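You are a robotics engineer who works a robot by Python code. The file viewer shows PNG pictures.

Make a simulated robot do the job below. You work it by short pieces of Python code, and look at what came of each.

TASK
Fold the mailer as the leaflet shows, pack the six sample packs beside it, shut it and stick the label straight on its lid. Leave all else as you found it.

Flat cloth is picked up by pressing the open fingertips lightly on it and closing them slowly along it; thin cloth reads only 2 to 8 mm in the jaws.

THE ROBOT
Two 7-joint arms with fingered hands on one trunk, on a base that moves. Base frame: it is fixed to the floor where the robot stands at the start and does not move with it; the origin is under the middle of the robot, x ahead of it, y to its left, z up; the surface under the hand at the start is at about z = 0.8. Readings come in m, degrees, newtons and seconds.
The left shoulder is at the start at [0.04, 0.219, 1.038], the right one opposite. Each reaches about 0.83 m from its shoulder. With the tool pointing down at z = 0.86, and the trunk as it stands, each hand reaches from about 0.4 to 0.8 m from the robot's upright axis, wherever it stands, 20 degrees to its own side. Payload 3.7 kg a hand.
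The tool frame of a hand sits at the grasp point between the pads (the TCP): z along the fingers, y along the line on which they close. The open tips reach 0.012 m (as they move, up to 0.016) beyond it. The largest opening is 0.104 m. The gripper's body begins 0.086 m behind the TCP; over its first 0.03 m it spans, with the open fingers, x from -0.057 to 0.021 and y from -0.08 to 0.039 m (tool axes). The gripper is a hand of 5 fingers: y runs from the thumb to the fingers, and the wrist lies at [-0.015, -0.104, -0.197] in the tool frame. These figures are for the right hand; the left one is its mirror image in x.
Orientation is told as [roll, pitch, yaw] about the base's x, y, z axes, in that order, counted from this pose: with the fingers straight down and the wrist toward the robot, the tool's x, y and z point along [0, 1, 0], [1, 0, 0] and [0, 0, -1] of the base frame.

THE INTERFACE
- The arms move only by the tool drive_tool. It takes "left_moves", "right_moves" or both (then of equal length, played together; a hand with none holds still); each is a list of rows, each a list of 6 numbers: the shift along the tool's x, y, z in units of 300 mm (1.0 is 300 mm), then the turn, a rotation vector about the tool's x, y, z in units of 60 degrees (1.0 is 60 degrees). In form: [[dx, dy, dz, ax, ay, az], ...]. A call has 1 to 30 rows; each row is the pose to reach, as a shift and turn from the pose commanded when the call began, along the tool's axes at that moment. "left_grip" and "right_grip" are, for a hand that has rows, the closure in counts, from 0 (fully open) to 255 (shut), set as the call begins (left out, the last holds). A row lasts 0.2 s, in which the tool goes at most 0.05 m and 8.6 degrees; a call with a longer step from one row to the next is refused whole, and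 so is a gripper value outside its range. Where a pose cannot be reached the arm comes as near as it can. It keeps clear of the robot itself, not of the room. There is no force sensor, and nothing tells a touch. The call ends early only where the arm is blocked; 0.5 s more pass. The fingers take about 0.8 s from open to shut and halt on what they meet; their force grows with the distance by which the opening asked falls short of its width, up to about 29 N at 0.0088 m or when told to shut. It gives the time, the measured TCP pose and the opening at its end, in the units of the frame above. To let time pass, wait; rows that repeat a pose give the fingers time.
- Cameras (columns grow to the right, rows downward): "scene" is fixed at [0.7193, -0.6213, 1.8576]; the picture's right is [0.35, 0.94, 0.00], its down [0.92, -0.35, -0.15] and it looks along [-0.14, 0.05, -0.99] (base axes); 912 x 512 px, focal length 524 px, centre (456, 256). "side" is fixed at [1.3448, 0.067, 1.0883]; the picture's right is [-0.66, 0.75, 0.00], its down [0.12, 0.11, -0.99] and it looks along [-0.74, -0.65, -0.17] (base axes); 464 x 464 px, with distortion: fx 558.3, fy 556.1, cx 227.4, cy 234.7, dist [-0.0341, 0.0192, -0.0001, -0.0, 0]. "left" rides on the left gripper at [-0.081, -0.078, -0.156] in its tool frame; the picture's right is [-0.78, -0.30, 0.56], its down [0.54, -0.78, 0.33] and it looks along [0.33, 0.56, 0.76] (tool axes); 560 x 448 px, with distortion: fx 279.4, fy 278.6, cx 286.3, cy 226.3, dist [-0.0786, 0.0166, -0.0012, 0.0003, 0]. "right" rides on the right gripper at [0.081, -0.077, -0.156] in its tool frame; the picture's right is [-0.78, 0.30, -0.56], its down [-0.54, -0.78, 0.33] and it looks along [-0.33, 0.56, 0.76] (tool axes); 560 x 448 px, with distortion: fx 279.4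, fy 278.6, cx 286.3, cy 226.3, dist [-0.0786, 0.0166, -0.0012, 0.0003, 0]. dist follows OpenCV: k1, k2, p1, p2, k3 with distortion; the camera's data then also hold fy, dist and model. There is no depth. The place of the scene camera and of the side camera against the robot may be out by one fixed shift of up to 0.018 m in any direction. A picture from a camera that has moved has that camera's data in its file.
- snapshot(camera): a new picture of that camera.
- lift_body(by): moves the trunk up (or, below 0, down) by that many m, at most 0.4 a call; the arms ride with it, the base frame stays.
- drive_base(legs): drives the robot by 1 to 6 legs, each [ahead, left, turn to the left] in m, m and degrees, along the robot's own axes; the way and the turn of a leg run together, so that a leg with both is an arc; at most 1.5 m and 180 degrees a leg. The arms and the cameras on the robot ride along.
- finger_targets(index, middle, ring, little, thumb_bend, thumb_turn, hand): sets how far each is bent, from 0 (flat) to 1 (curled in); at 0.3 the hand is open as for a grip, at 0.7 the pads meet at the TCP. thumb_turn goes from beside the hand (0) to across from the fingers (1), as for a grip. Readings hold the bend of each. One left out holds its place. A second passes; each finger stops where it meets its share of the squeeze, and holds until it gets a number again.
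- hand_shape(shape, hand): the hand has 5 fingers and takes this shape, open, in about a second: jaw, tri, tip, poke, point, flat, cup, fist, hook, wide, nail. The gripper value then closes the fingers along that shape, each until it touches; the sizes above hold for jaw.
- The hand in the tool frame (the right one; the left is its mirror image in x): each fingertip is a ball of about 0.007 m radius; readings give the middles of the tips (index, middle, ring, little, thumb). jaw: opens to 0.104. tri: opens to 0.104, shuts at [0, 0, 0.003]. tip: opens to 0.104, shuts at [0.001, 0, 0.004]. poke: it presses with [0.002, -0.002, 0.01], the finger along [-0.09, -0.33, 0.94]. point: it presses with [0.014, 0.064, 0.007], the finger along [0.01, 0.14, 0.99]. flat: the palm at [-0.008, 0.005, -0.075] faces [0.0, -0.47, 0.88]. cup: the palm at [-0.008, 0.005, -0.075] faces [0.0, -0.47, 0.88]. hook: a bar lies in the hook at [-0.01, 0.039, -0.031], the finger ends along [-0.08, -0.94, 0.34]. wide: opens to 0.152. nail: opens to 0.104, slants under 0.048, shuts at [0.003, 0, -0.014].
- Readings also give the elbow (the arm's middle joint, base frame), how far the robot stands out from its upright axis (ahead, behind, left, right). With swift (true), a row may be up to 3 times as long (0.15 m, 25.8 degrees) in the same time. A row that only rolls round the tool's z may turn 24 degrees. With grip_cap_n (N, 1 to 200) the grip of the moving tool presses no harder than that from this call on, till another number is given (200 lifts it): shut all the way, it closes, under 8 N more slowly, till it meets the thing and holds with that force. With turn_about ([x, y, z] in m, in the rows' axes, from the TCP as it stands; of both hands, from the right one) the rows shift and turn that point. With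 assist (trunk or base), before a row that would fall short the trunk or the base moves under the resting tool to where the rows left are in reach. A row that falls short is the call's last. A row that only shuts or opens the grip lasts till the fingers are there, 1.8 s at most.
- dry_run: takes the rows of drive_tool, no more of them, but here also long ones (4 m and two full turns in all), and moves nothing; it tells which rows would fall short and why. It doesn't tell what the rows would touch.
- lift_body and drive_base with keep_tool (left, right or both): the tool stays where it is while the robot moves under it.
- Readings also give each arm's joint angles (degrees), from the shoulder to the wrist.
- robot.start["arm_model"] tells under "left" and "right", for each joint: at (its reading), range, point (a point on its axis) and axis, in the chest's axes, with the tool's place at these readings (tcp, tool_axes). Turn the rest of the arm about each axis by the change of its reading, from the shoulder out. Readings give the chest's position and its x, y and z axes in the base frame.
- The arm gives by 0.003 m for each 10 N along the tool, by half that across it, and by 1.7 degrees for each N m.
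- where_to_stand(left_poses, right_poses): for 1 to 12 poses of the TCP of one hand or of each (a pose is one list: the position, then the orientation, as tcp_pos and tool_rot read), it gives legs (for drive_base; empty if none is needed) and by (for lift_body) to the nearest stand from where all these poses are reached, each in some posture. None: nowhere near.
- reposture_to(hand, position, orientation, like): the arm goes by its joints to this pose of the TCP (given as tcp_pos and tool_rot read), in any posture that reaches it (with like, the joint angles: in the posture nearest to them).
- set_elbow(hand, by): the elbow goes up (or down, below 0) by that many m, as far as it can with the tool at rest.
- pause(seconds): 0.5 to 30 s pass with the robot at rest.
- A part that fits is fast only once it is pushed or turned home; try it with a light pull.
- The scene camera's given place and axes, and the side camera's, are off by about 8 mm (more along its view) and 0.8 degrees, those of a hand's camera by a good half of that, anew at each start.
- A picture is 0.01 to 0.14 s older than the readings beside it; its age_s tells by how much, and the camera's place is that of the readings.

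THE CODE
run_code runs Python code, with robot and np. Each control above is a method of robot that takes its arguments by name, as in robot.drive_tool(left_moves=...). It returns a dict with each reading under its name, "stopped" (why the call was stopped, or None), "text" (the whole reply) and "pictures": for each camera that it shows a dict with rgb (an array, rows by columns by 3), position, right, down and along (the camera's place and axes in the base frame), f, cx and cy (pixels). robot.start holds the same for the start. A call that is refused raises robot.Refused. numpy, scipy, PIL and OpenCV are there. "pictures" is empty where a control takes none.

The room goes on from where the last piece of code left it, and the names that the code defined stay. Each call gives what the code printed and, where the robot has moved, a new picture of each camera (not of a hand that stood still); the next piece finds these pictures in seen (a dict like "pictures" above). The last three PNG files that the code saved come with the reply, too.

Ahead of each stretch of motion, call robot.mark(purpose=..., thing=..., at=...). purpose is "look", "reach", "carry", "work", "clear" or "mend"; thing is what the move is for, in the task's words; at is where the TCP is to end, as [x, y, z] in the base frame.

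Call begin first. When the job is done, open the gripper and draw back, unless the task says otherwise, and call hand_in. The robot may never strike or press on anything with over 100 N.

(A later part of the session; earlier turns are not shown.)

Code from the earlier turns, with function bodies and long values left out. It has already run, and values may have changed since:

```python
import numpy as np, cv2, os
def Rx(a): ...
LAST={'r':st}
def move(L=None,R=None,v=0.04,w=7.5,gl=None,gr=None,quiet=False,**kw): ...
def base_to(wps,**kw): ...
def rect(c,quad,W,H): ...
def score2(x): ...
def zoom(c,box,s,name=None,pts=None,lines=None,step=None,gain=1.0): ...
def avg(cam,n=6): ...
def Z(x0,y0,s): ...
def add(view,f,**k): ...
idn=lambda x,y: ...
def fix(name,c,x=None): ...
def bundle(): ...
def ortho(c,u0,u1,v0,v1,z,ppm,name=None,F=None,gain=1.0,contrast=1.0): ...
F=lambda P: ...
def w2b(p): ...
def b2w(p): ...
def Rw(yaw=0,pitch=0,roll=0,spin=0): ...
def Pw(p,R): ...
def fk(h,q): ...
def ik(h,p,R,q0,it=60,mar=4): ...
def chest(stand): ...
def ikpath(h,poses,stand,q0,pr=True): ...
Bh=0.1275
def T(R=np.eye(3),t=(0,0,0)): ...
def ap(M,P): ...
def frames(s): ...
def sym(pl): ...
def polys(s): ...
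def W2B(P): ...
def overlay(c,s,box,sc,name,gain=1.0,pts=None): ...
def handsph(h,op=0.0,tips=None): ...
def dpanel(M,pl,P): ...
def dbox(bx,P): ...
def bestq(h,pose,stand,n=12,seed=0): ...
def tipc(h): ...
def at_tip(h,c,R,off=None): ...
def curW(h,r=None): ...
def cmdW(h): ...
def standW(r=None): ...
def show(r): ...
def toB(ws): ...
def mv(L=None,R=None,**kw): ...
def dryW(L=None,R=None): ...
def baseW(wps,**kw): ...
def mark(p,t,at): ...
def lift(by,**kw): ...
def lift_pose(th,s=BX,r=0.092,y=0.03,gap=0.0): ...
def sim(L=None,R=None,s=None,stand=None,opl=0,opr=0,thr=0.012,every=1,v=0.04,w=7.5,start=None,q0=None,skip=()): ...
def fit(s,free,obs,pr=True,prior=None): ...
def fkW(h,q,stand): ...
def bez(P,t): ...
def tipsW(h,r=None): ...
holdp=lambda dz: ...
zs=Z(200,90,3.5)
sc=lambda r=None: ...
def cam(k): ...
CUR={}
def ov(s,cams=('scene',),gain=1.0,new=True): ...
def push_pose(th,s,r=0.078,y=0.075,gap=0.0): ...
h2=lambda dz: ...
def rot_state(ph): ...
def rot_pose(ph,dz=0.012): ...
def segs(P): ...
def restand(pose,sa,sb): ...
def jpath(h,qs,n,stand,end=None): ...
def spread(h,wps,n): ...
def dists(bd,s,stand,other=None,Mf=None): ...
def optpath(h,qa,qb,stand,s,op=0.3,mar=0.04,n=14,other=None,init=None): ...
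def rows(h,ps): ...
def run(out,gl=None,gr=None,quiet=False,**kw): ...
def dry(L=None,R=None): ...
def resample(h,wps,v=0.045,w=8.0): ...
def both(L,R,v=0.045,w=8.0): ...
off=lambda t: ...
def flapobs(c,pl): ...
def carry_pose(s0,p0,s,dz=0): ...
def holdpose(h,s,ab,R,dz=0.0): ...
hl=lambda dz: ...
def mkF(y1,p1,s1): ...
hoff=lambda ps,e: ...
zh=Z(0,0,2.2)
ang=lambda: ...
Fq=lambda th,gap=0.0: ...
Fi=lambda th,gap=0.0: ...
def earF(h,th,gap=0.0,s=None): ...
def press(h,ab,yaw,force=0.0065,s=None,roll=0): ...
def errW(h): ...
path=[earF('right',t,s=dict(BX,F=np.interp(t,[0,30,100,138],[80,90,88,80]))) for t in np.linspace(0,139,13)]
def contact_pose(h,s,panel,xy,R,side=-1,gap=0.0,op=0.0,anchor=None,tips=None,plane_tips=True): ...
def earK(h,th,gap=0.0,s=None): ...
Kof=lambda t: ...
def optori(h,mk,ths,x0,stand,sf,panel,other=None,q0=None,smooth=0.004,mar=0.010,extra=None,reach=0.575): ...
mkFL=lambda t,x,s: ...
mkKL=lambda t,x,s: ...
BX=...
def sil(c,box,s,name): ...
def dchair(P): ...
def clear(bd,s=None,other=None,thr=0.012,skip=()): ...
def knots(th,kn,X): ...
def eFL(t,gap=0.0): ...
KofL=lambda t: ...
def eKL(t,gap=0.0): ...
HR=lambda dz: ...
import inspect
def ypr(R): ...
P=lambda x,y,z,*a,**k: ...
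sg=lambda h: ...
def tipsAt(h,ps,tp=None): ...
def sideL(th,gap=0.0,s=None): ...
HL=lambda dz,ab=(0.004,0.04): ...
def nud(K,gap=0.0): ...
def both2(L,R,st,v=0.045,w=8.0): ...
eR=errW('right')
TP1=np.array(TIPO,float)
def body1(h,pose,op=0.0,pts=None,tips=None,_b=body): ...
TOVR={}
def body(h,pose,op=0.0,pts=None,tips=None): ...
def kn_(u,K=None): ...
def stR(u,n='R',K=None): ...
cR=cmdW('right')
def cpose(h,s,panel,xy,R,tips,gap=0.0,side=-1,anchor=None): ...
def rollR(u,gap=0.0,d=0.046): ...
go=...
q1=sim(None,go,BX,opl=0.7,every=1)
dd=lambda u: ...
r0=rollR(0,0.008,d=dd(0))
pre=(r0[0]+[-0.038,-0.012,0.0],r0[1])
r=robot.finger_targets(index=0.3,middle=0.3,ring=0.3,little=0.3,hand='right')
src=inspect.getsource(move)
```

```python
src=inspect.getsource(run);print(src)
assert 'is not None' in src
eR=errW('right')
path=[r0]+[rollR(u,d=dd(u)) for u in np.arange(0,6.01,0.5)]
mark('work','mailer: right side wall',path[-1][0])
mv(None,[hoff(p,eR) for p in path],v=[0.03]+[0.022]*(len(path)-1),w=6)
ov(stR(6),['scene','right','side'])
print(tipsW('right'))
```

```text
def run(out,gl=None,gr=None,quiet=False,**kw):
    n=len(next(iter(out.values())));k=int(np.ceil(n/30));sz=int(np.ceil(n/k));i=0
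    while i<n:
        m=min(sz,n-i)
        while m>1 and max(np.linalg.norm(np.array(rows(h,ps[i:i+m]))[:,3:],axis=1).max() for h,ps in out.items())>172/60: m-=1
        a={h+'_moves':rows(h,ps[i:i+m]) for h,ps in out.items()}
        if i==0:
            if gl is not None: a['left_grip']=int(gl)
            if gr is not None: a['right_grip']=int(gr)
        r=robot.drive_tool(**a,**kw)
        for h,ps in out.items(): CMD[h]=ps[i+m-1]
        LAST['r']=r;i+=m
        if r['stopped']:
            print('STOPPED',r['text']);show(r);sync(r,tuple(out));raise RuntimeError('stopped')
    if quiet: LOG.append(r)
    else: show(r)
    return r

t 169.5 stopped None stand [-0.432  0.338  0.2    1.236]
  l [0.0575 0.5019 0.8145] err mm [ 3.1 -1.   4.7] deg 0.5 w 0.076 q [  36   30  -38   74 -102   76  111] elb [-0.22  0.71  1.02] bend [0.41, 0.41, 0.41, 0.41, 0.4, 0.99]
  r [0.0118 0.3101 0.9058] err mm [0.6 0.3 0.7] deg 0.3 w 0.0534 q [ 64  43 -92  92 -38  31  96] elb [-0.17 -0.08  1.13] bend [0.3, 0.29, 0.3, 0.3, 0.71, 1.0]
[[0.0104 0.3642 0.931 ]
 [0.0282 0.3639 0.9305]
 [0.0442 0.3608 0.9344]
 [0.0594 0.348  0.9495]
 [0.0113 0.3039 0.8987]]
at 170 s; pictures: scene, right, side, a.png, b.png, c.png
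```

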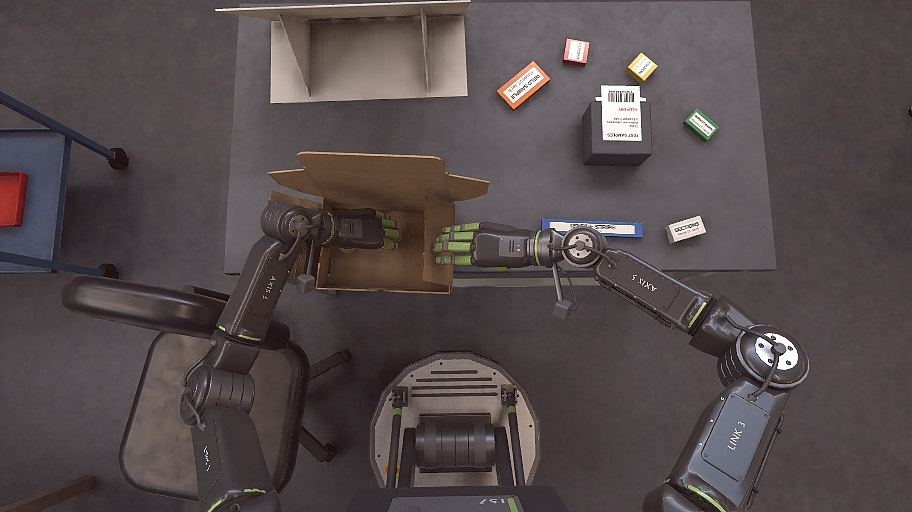

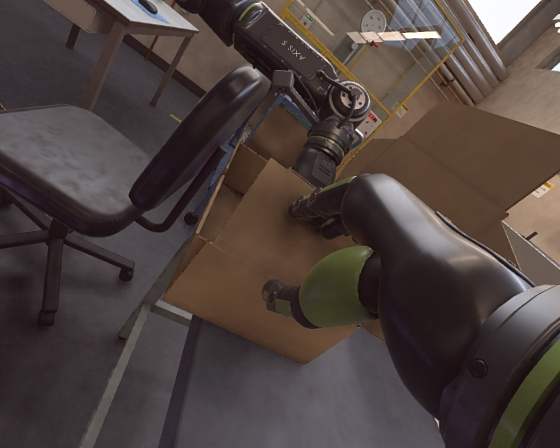

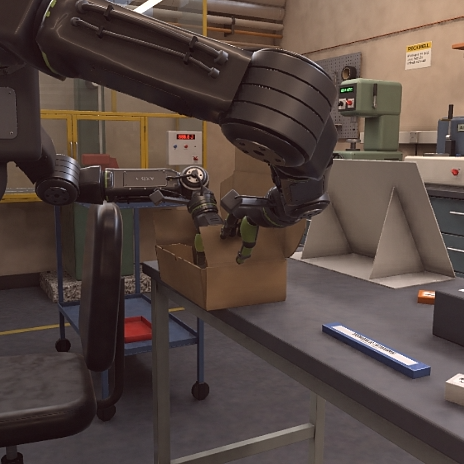

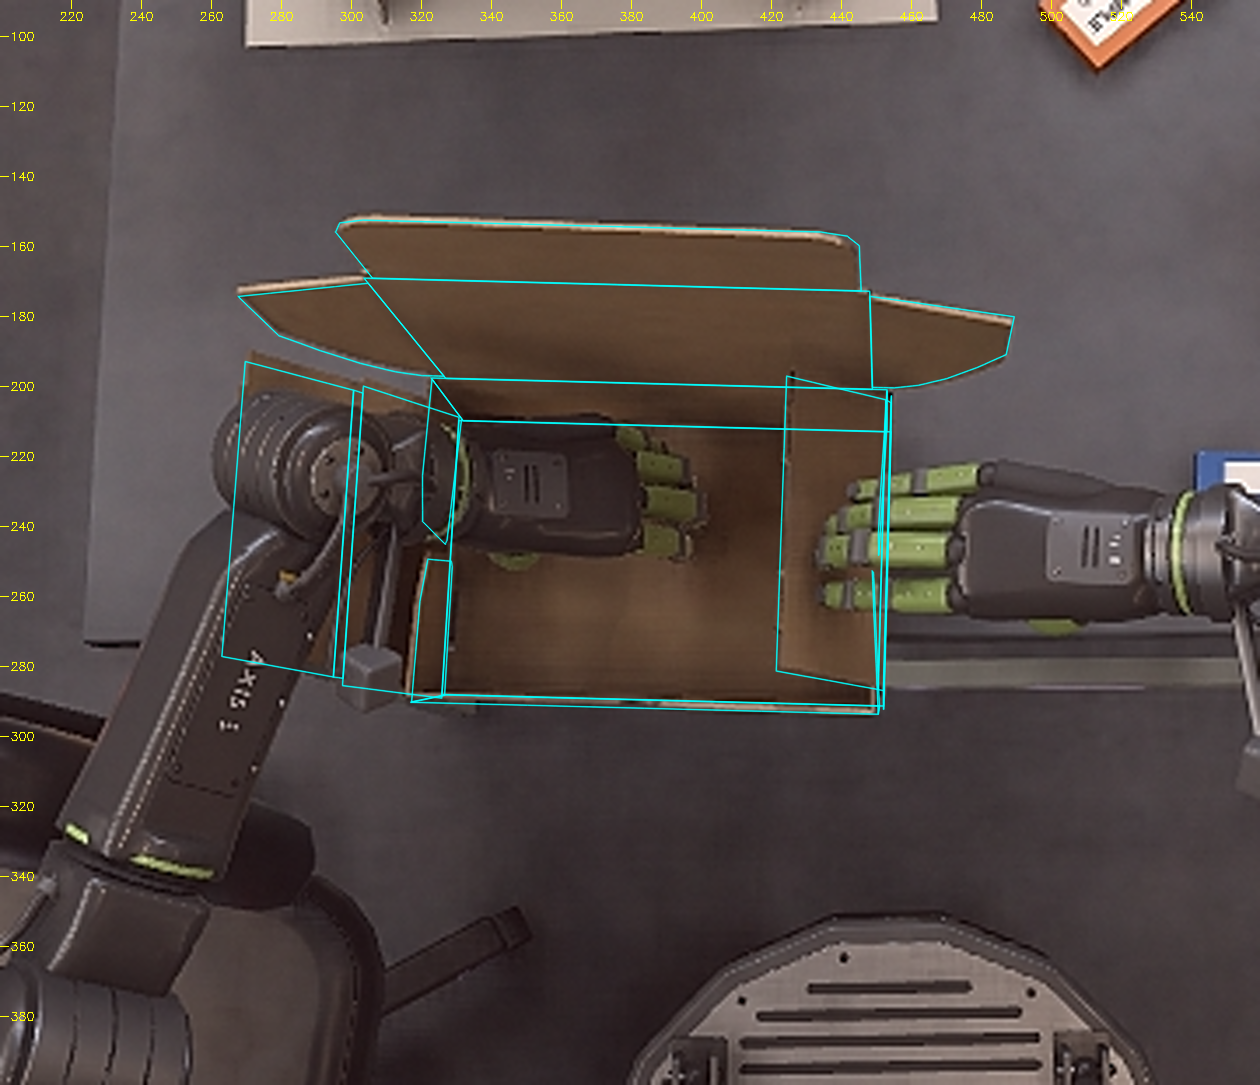

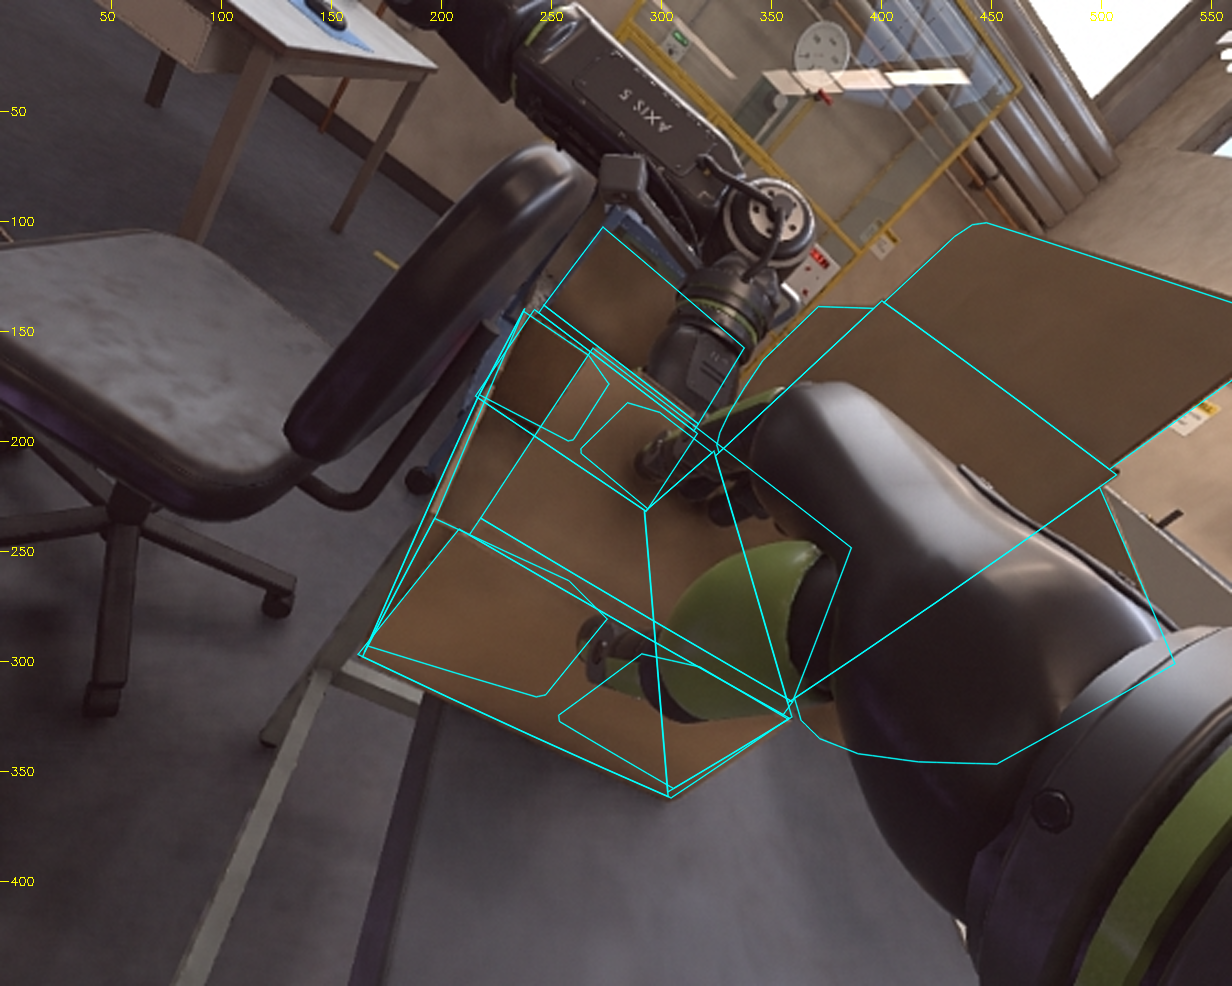

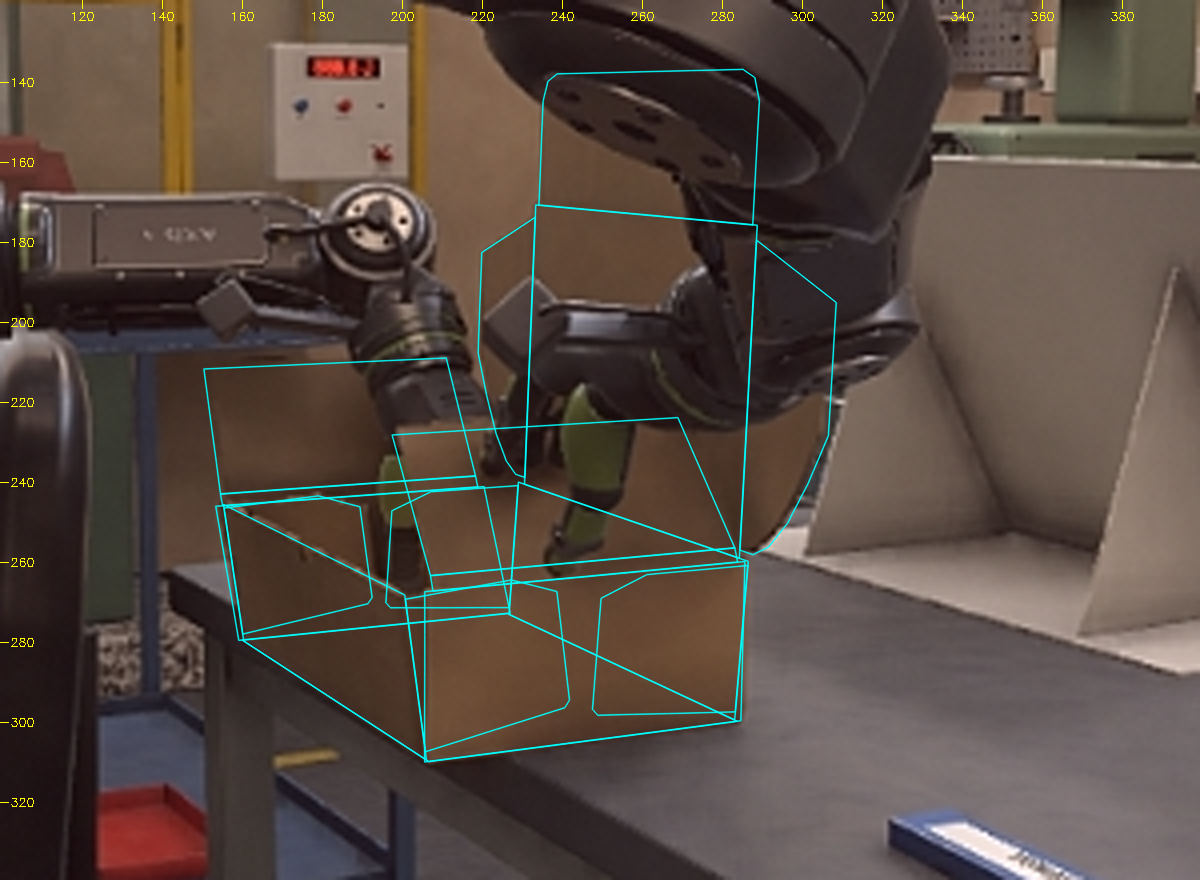

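```python
def fork(h,zt,pitch,a=-0.026,gap=0.0005,s=None):
    "thumb tip just outside the side wall at height zt over the base"
    g=1 if h=='right' else -1;s=s or BX
    R=Rw(yaw=ang()+g*89,pitch=pitch);th=np.array(LAST['r'][h+'_fingertips'][4])
    return (ap(frames(s)['base'],[a,-g*(Bh+0.008+gap),zt])[0]-R@th,R)
eR=errW('right')
path=[rollR(u) for u in np.arange(6.5,8.51,0.5)]+[fork('right',0.060,10,a=-0.028,gap=0.003),fork('right',0.047,7),fork('right',0.034,4)]
for p in path: print(p[0].round(3),tipsAt('right',p,TP1)[[0,1,4]].round(3).tolist())
mark('work','mailer: right inner wall',path[-1][0])
mv(None,[hoff(p,eR) for p in path],v=0.012,w=5)
ov(dict(BX,sR=90,rR=85,iR=52),['scene','right','left'])
print(tipsW('right'))
```

```text
[0.013 0.319 0.901] [[0.012, 0.374, 0.923], [0.029, 0.373, 0.922], [0.013, 0.313, 0.895]]
[0.016 0.325 0.896] [[0.014, 0.382, 0.913], [0.031, 0.381, 0.912], [0.015, 0.318, 0.89]]
[0.017 0.329 0.889] [[0.015, 0.386, 0.904], [0.032, 0.385, 0.903], [0.016, 0.322, 0.884]]
[0.018 0.331 0.883] [[0.016, 0.389, 0.894], [0.033, 0.388, 0.893], [0.017, 0.324, 0.878]]
[0.018 0.331 0.876] [[0.016, 0.39, 0.886], [0.033, 0.389, 0.885], [0.017, 0.324, 0.872]]
[0.017 0.334 0.87 ] [[0.014, 0.393, 0.877], [0.031, 0.392, 0.876], [0.016, 0.326, 0.865]]
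[0.019 0.336 0.856] [[0.016, 0.396, 0.861], [0.033, 0.395, 0.86], [0.018, 0.329, 0.852]]
[0.019 0.337 0.843] [[0.016, 0.396, 0.844], [0.033, 0.395, 0.843], [0.018, 0.329, 0.839]]
t 172.3 stopped None stand [-0.43   0.338  0.2    1.234]
  l [0.0575 0.5015 0.8143] err mm [ 3.1 -1.3  4.5] deg 0.5 w 0.0757 q [  36   30  -38   74 -103   76  111] elb [-0.22  0.7   1.02] bend [0.41, 0.41, 0.41, 0.41, 0.4, 0.99]
  r [0.0192 0.3385 0.8409] err mm [ 1.1  2.3 -1.3] deg 0.2 w 0.0582 q [  84   23 -122   85  -52   22  124] elb [-0.1   0.01  1.2 ] bend [0.27, 0.3, 0.3, 0.3, 0.71, 1.0]
[[0.0163 0.4018 0.845 ]
 [0.0326 0.3978 0.8408]
 [0.0507 0.397  0.8456]
 [0.0666 0.3917 0.8641]
 [0.0185 0.3294 0.8376]]
at 172 s; pictures: scene, right, side, a.png, b.png, c.png
```

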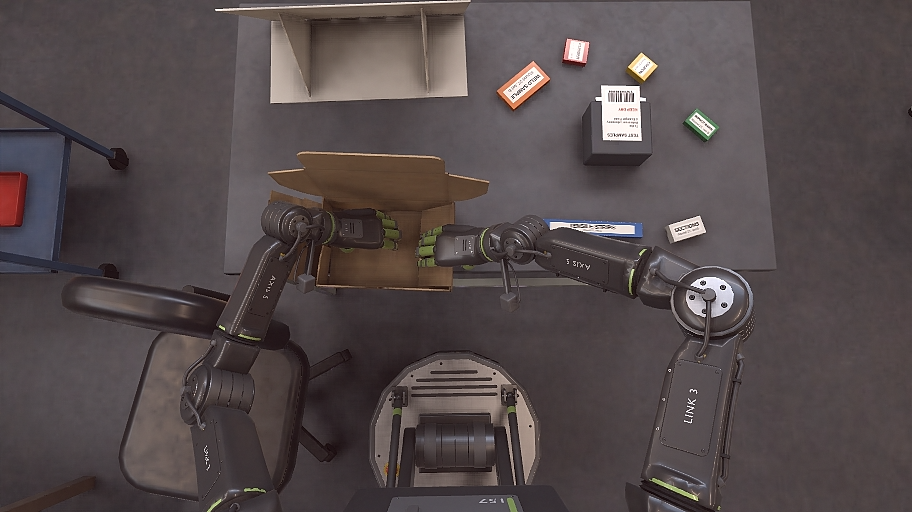

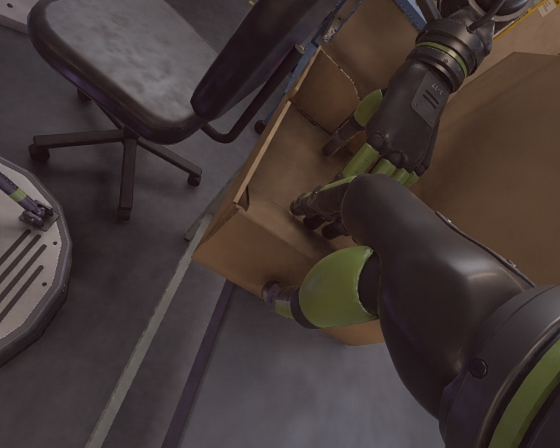

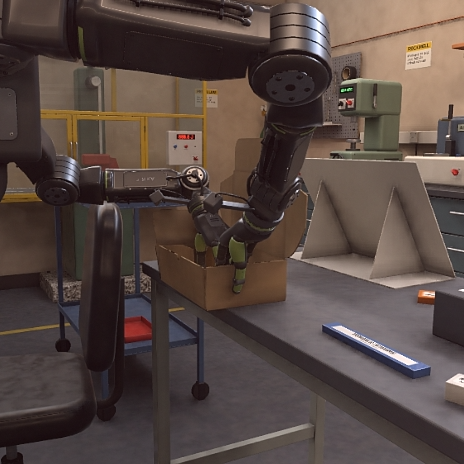

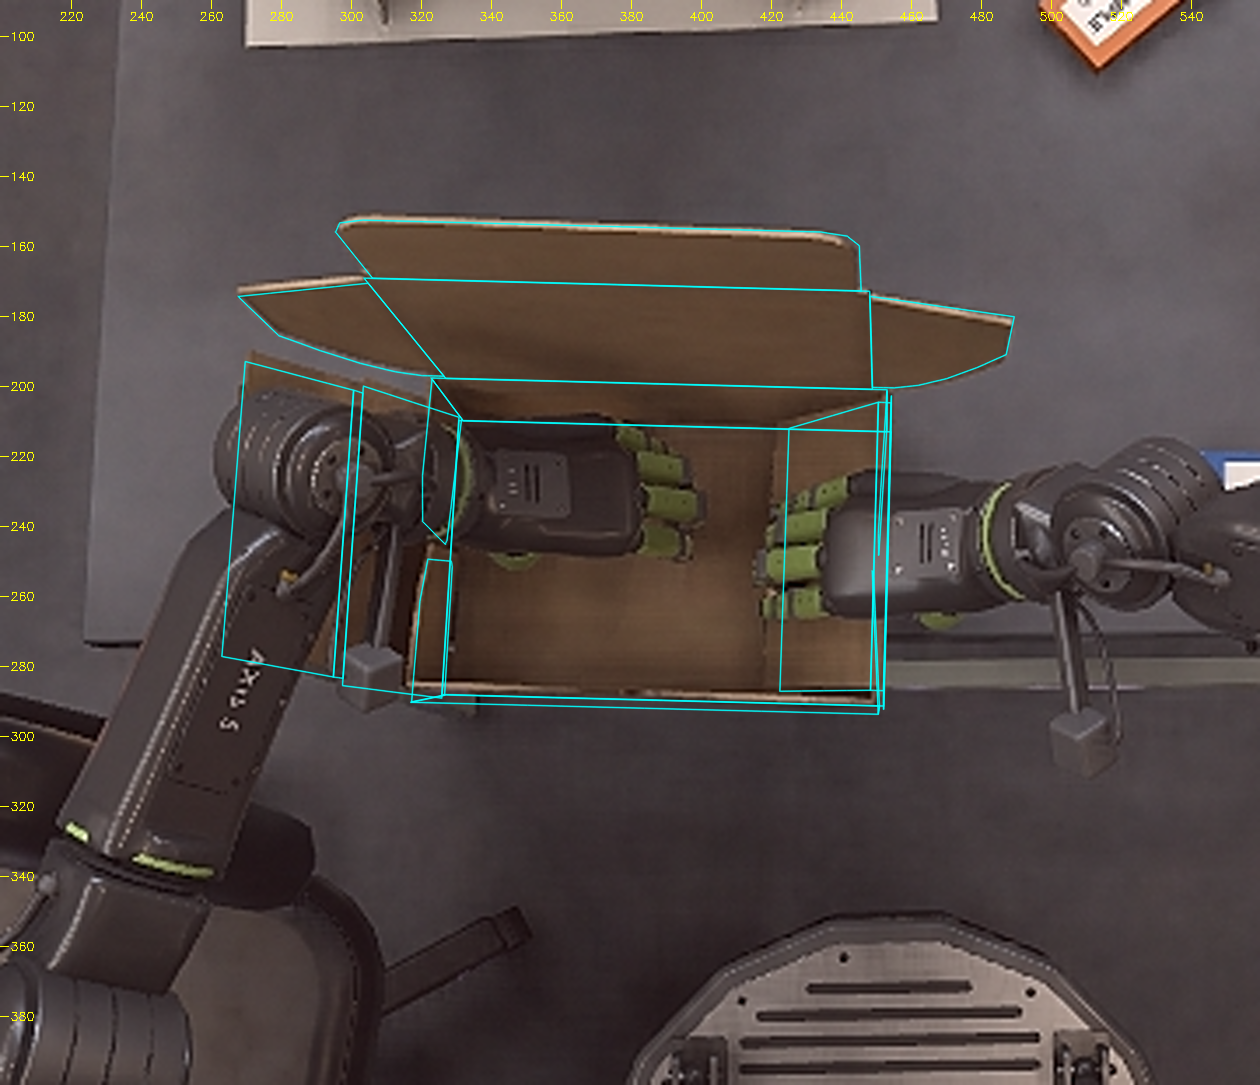

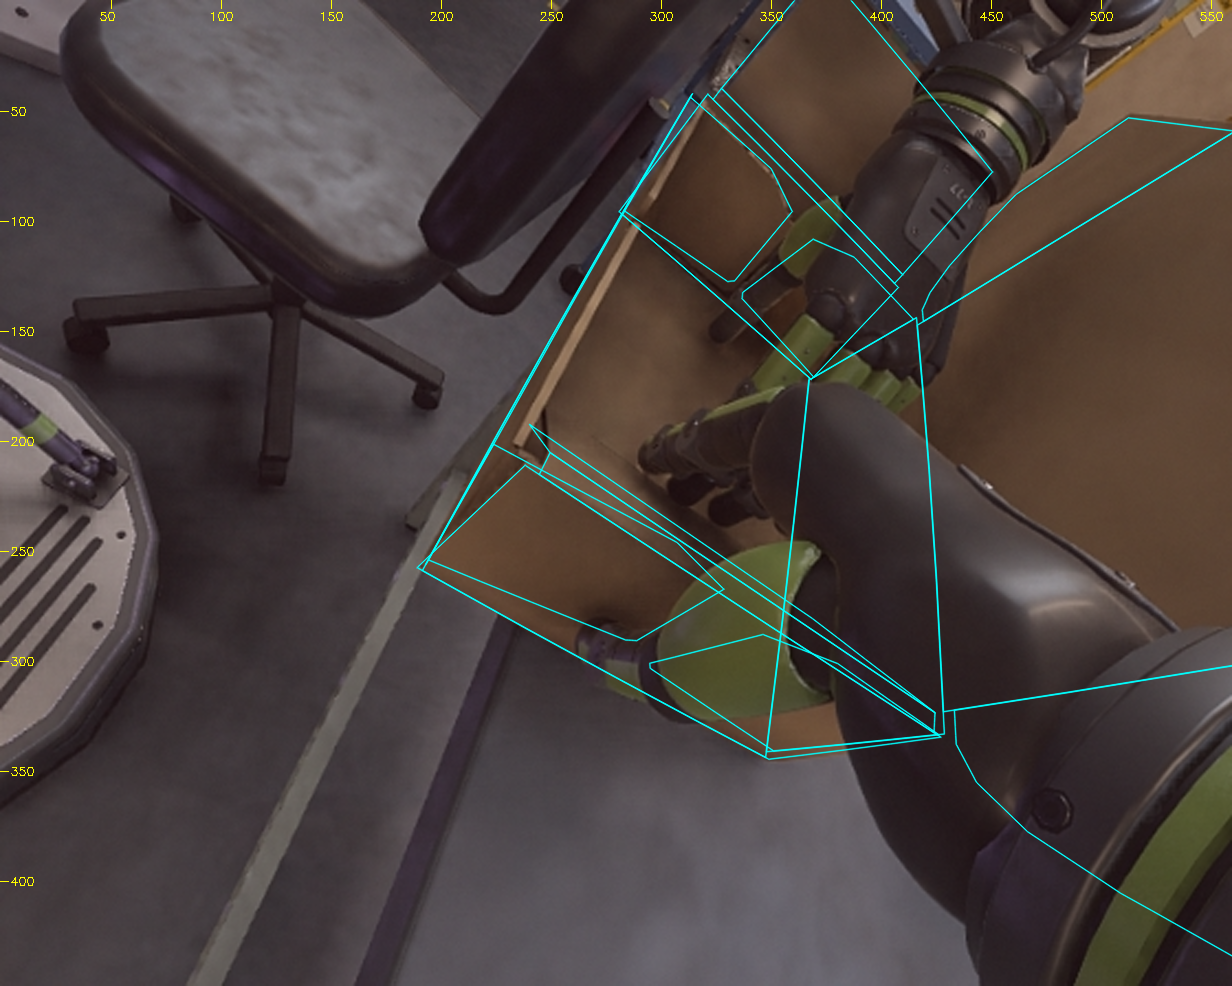

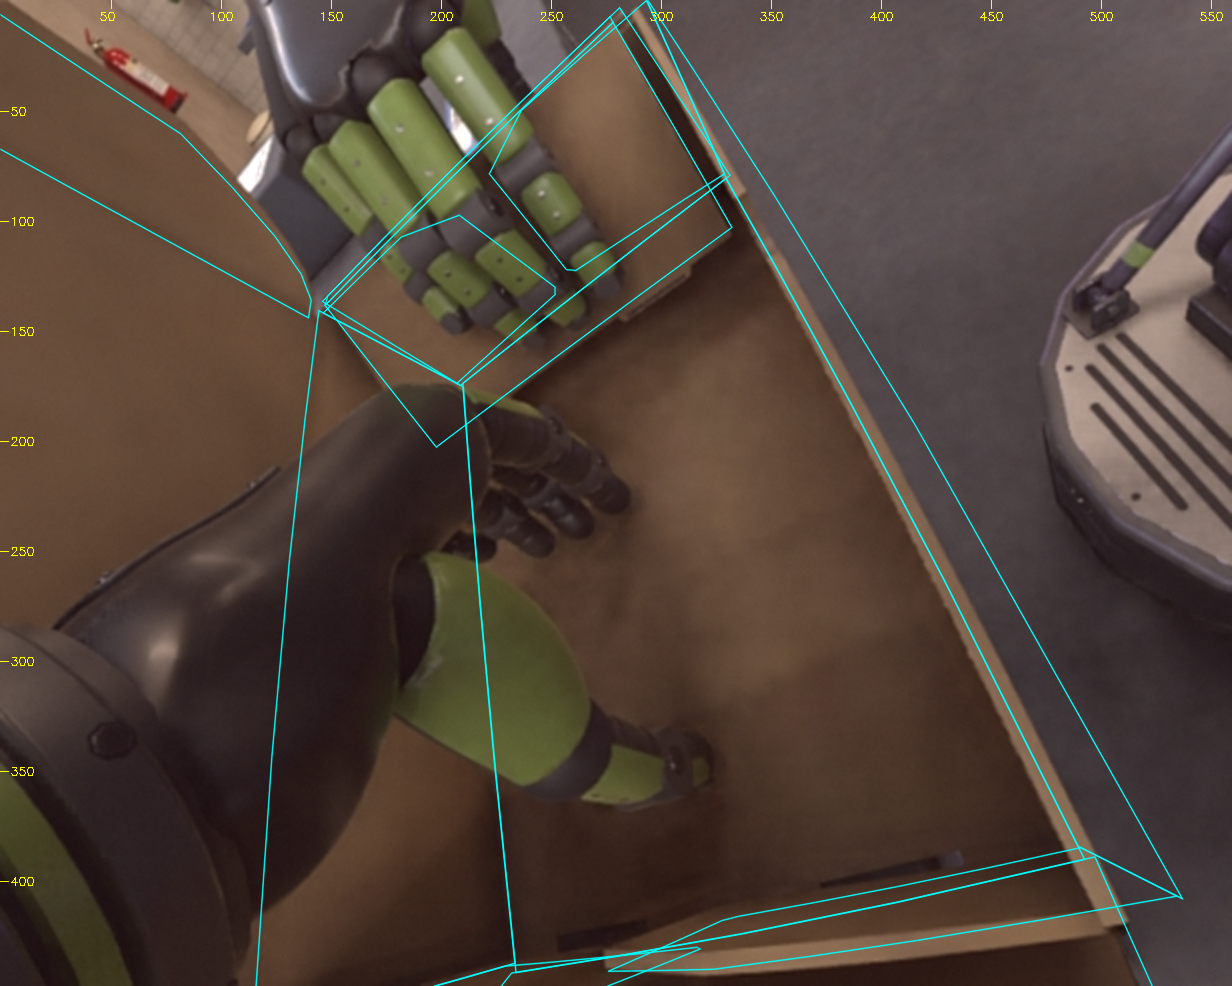

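```python
mark('work','mailer: right inner wall, tabs into slots',curW('right')[0])
r=robot.finger_targets(index=0.72,middle=0.72,ring=0.72,little=0.68,hand='right');show(r)
print(tipsW('right'))
BX.update(F=88)
ov(dict(BX,sR=90,rR=90,iR=90),['scene','right','left'])
```

```text
t 173.6 stopped None stand [-0.43   0.339  0.2    1.236]
  l [0.0574 0.5019 0.8139] err mm [ 3.  -0.9  4.1] deg 0.4 w 0.0735 q [  36   30  -38   74 -103   76  112] elb [-0.21  0.7   1.02] bend [0.41, 0.41, 0.41, 0.41, 0.42, 0.99]
  r [0.019  0.34   0.8419] err mm [ 0.9  3.7 -0.3] deg 0.3 w 0.0206 q [  85   23 -122   85  -52   22  124] elb [-0.1   0.01  1.2 ] bend [0.53, 0.41, 0.61, 0.64, 0.69, 1.0]
[[0.0122 0.3624 0.8353]
 [0.0338 0.384  0.8398]
 [0.0489 0.3568 0.843 ]
 [0.0638 0.3519 0.8537]
 [0.0185 0.3273 0.8368]]
at 174 s; pictures: scene, right, side, a.png, b.png, c.png
```

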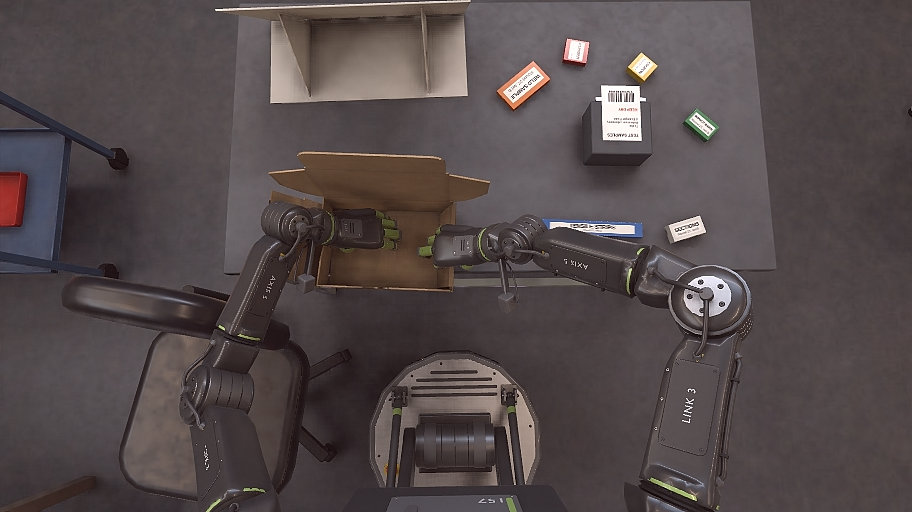

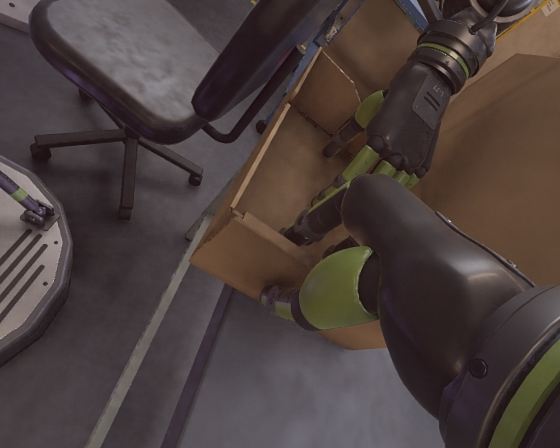

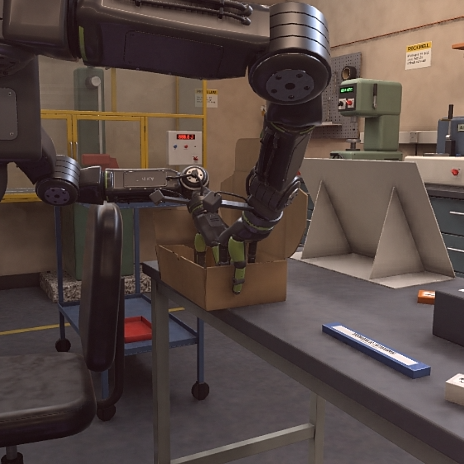

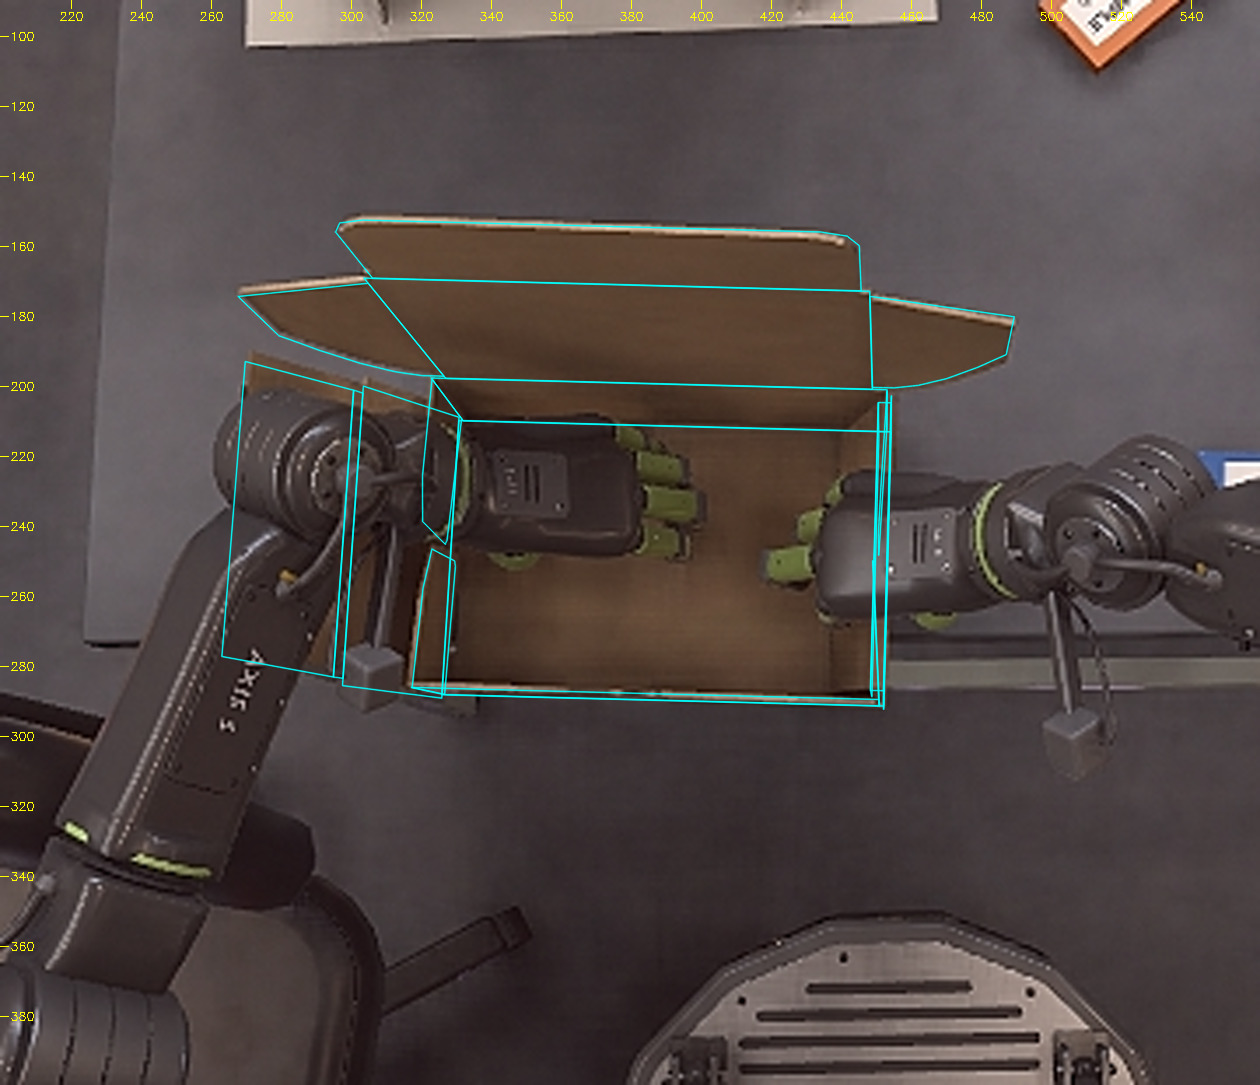

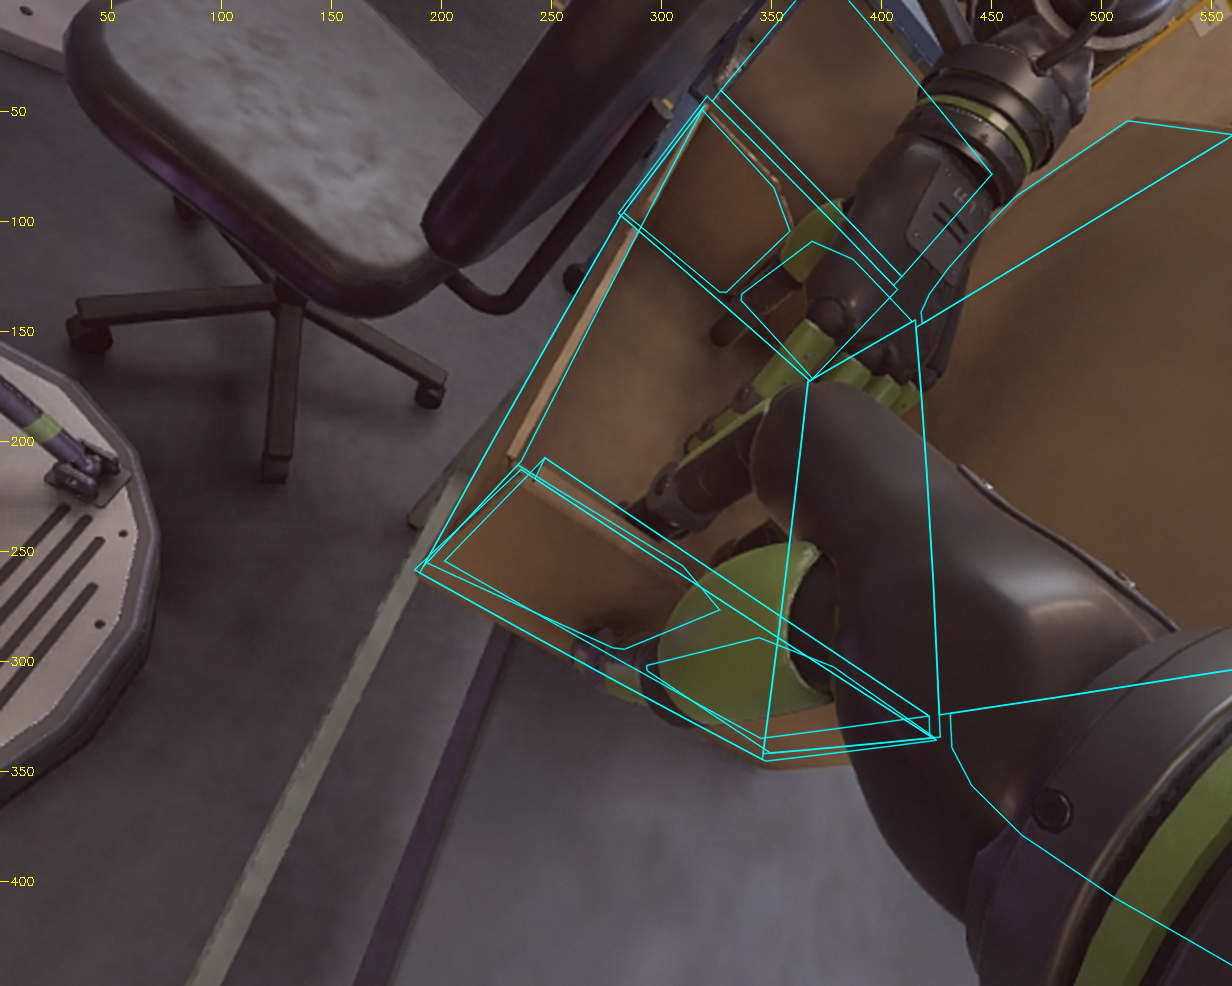

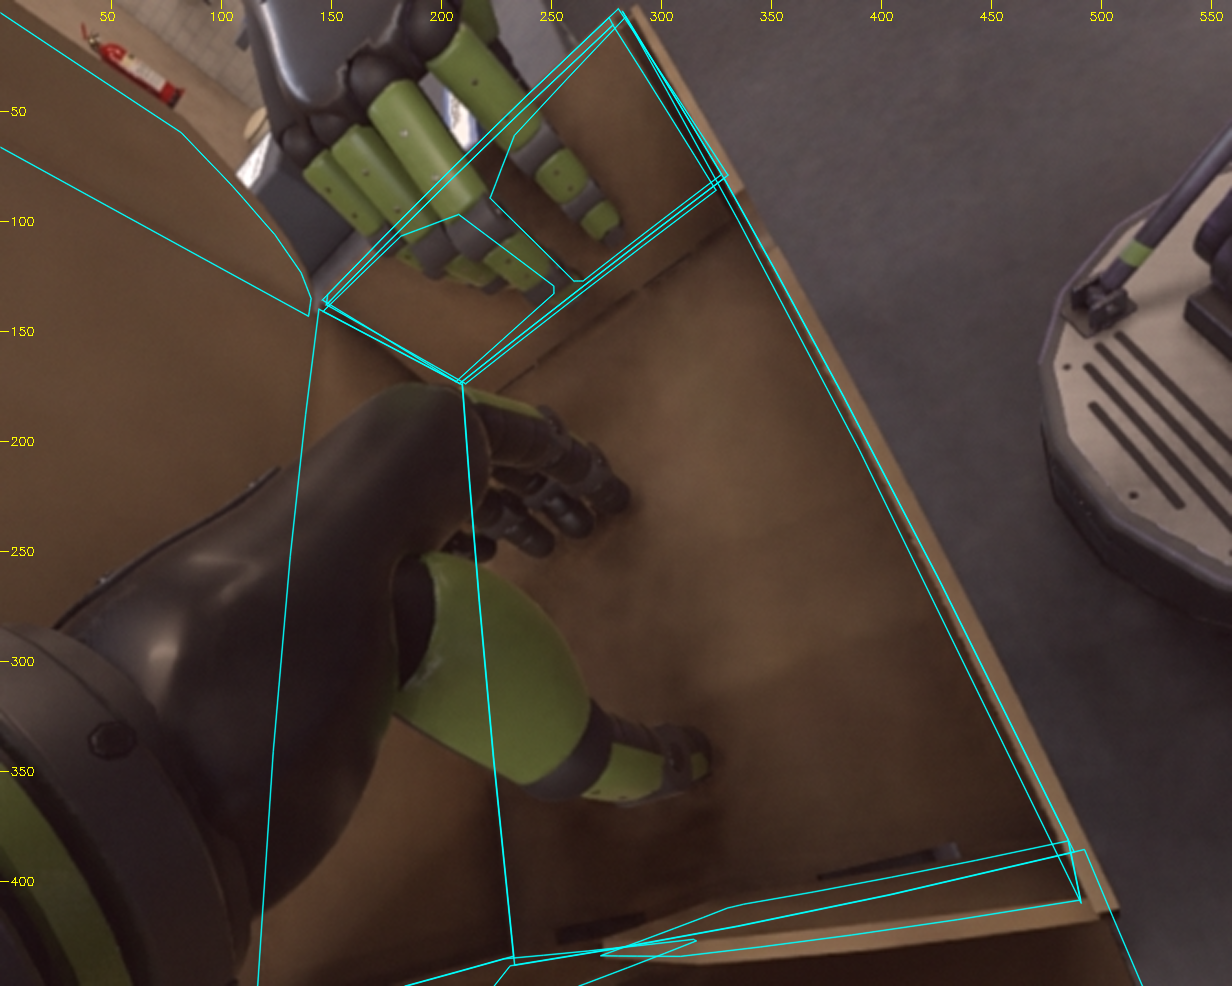

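```python
print(r['text'][:1500])
zoom(CUR['left'],(130,0,370,200),5,'a.png')
zoom(CUR['right'],(180,170,420,360),5,'b.png')
c=CUR['scene'];cl=CUR['left'];cr=CUR['right']
obs=[(cl,'iR',(0.076,-0.076),zh(735,229)),(cl,'iR',((0.076,-0.076),(0.076,0.076)),zh(520,378)),(c,'iR',(0.076,0.076),zs(835,428))]
for r_ in (90,105,120):
    t=fit(dict(BX,sR=89,rR=r_,iR=160-r_),['iR'],obs);print(ap(frames(t)['iR'],[0.076,0,0]))
```

```text
time_s: 173.6
left_tcp_pos: [0.4914, -0.7209, 0.8139]
left_tool_rot: [0.2, -0.4, 72.9]
left_width: 0.0735
left_shape: jaw
left_bend: [0.41, 0.41, 0.41, 0.41, 0.42, 0.99]
left_fingertips: [[-0.0057, 0.045, 0.0042], [0.0105, 0.045, 0.004], [0.0268, 0.0447, 0.0004], [0.0412, 0.0475, -0.0144], [0.0, -0.0441, 0.0027]]
left_joint angles: [36.4, 29.9, -37.7, 74.5, -102.9, 75.9, 111.7]
left_elbow: [0.6728, -1.0053, 1.0184]
right_tcp_pos: [0.5843, -0.5828, 0.8419]
right_tool_rot: [0.1, -4.0, -113.7]
right_width: 0.0206
right_shape: fingers
right_bend: [0.53, 0.41, 0.61, 0.64, 0.69, 1.0]
right_fingertips: [[0.008, 0.0215, 0.0081], [-0.0124, 0.0445, 0.0052], [-0.0289, 0.0185, 0.0001], [-0.0441, 0.0151, -0.0108], [-0.0002, -0.013, 0.0042]]
right_joint angles: [84.8, 23.0, -121.9, 85.4, -51.5, 22.2, 123.9]
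right_elbow: [0.8089, -0.3157, 1.2006]
trunk travel left (down, up): [-0.474, -0.003]
robot x, y, heading: [1.0067, -0.7408, 159.6]
stands out: [0.554, 0.286, 0.445, 0.404]
chest position: [1.0049, -0.7396, 1.2357]
chest axes: [[-0.9363, 0.3513, -0.0021], [-0.3513, -0.9363, -0.0008], [-0.0022, 0.0, 1.0]]
{'iR': 63.6} res [4.2 0.6 4.4]
[[0.0463 0.376  0.8162]]
{'iR': 51.4} res [3.6 0.1 3. ]
[[0.0461 0.3724 0.8127]]
{'iR': 37.9} res [3.1 0.4 2.5]
[[0.046  0.37   0.8102]]
at 174 s; pictures: a.png, b.png
```

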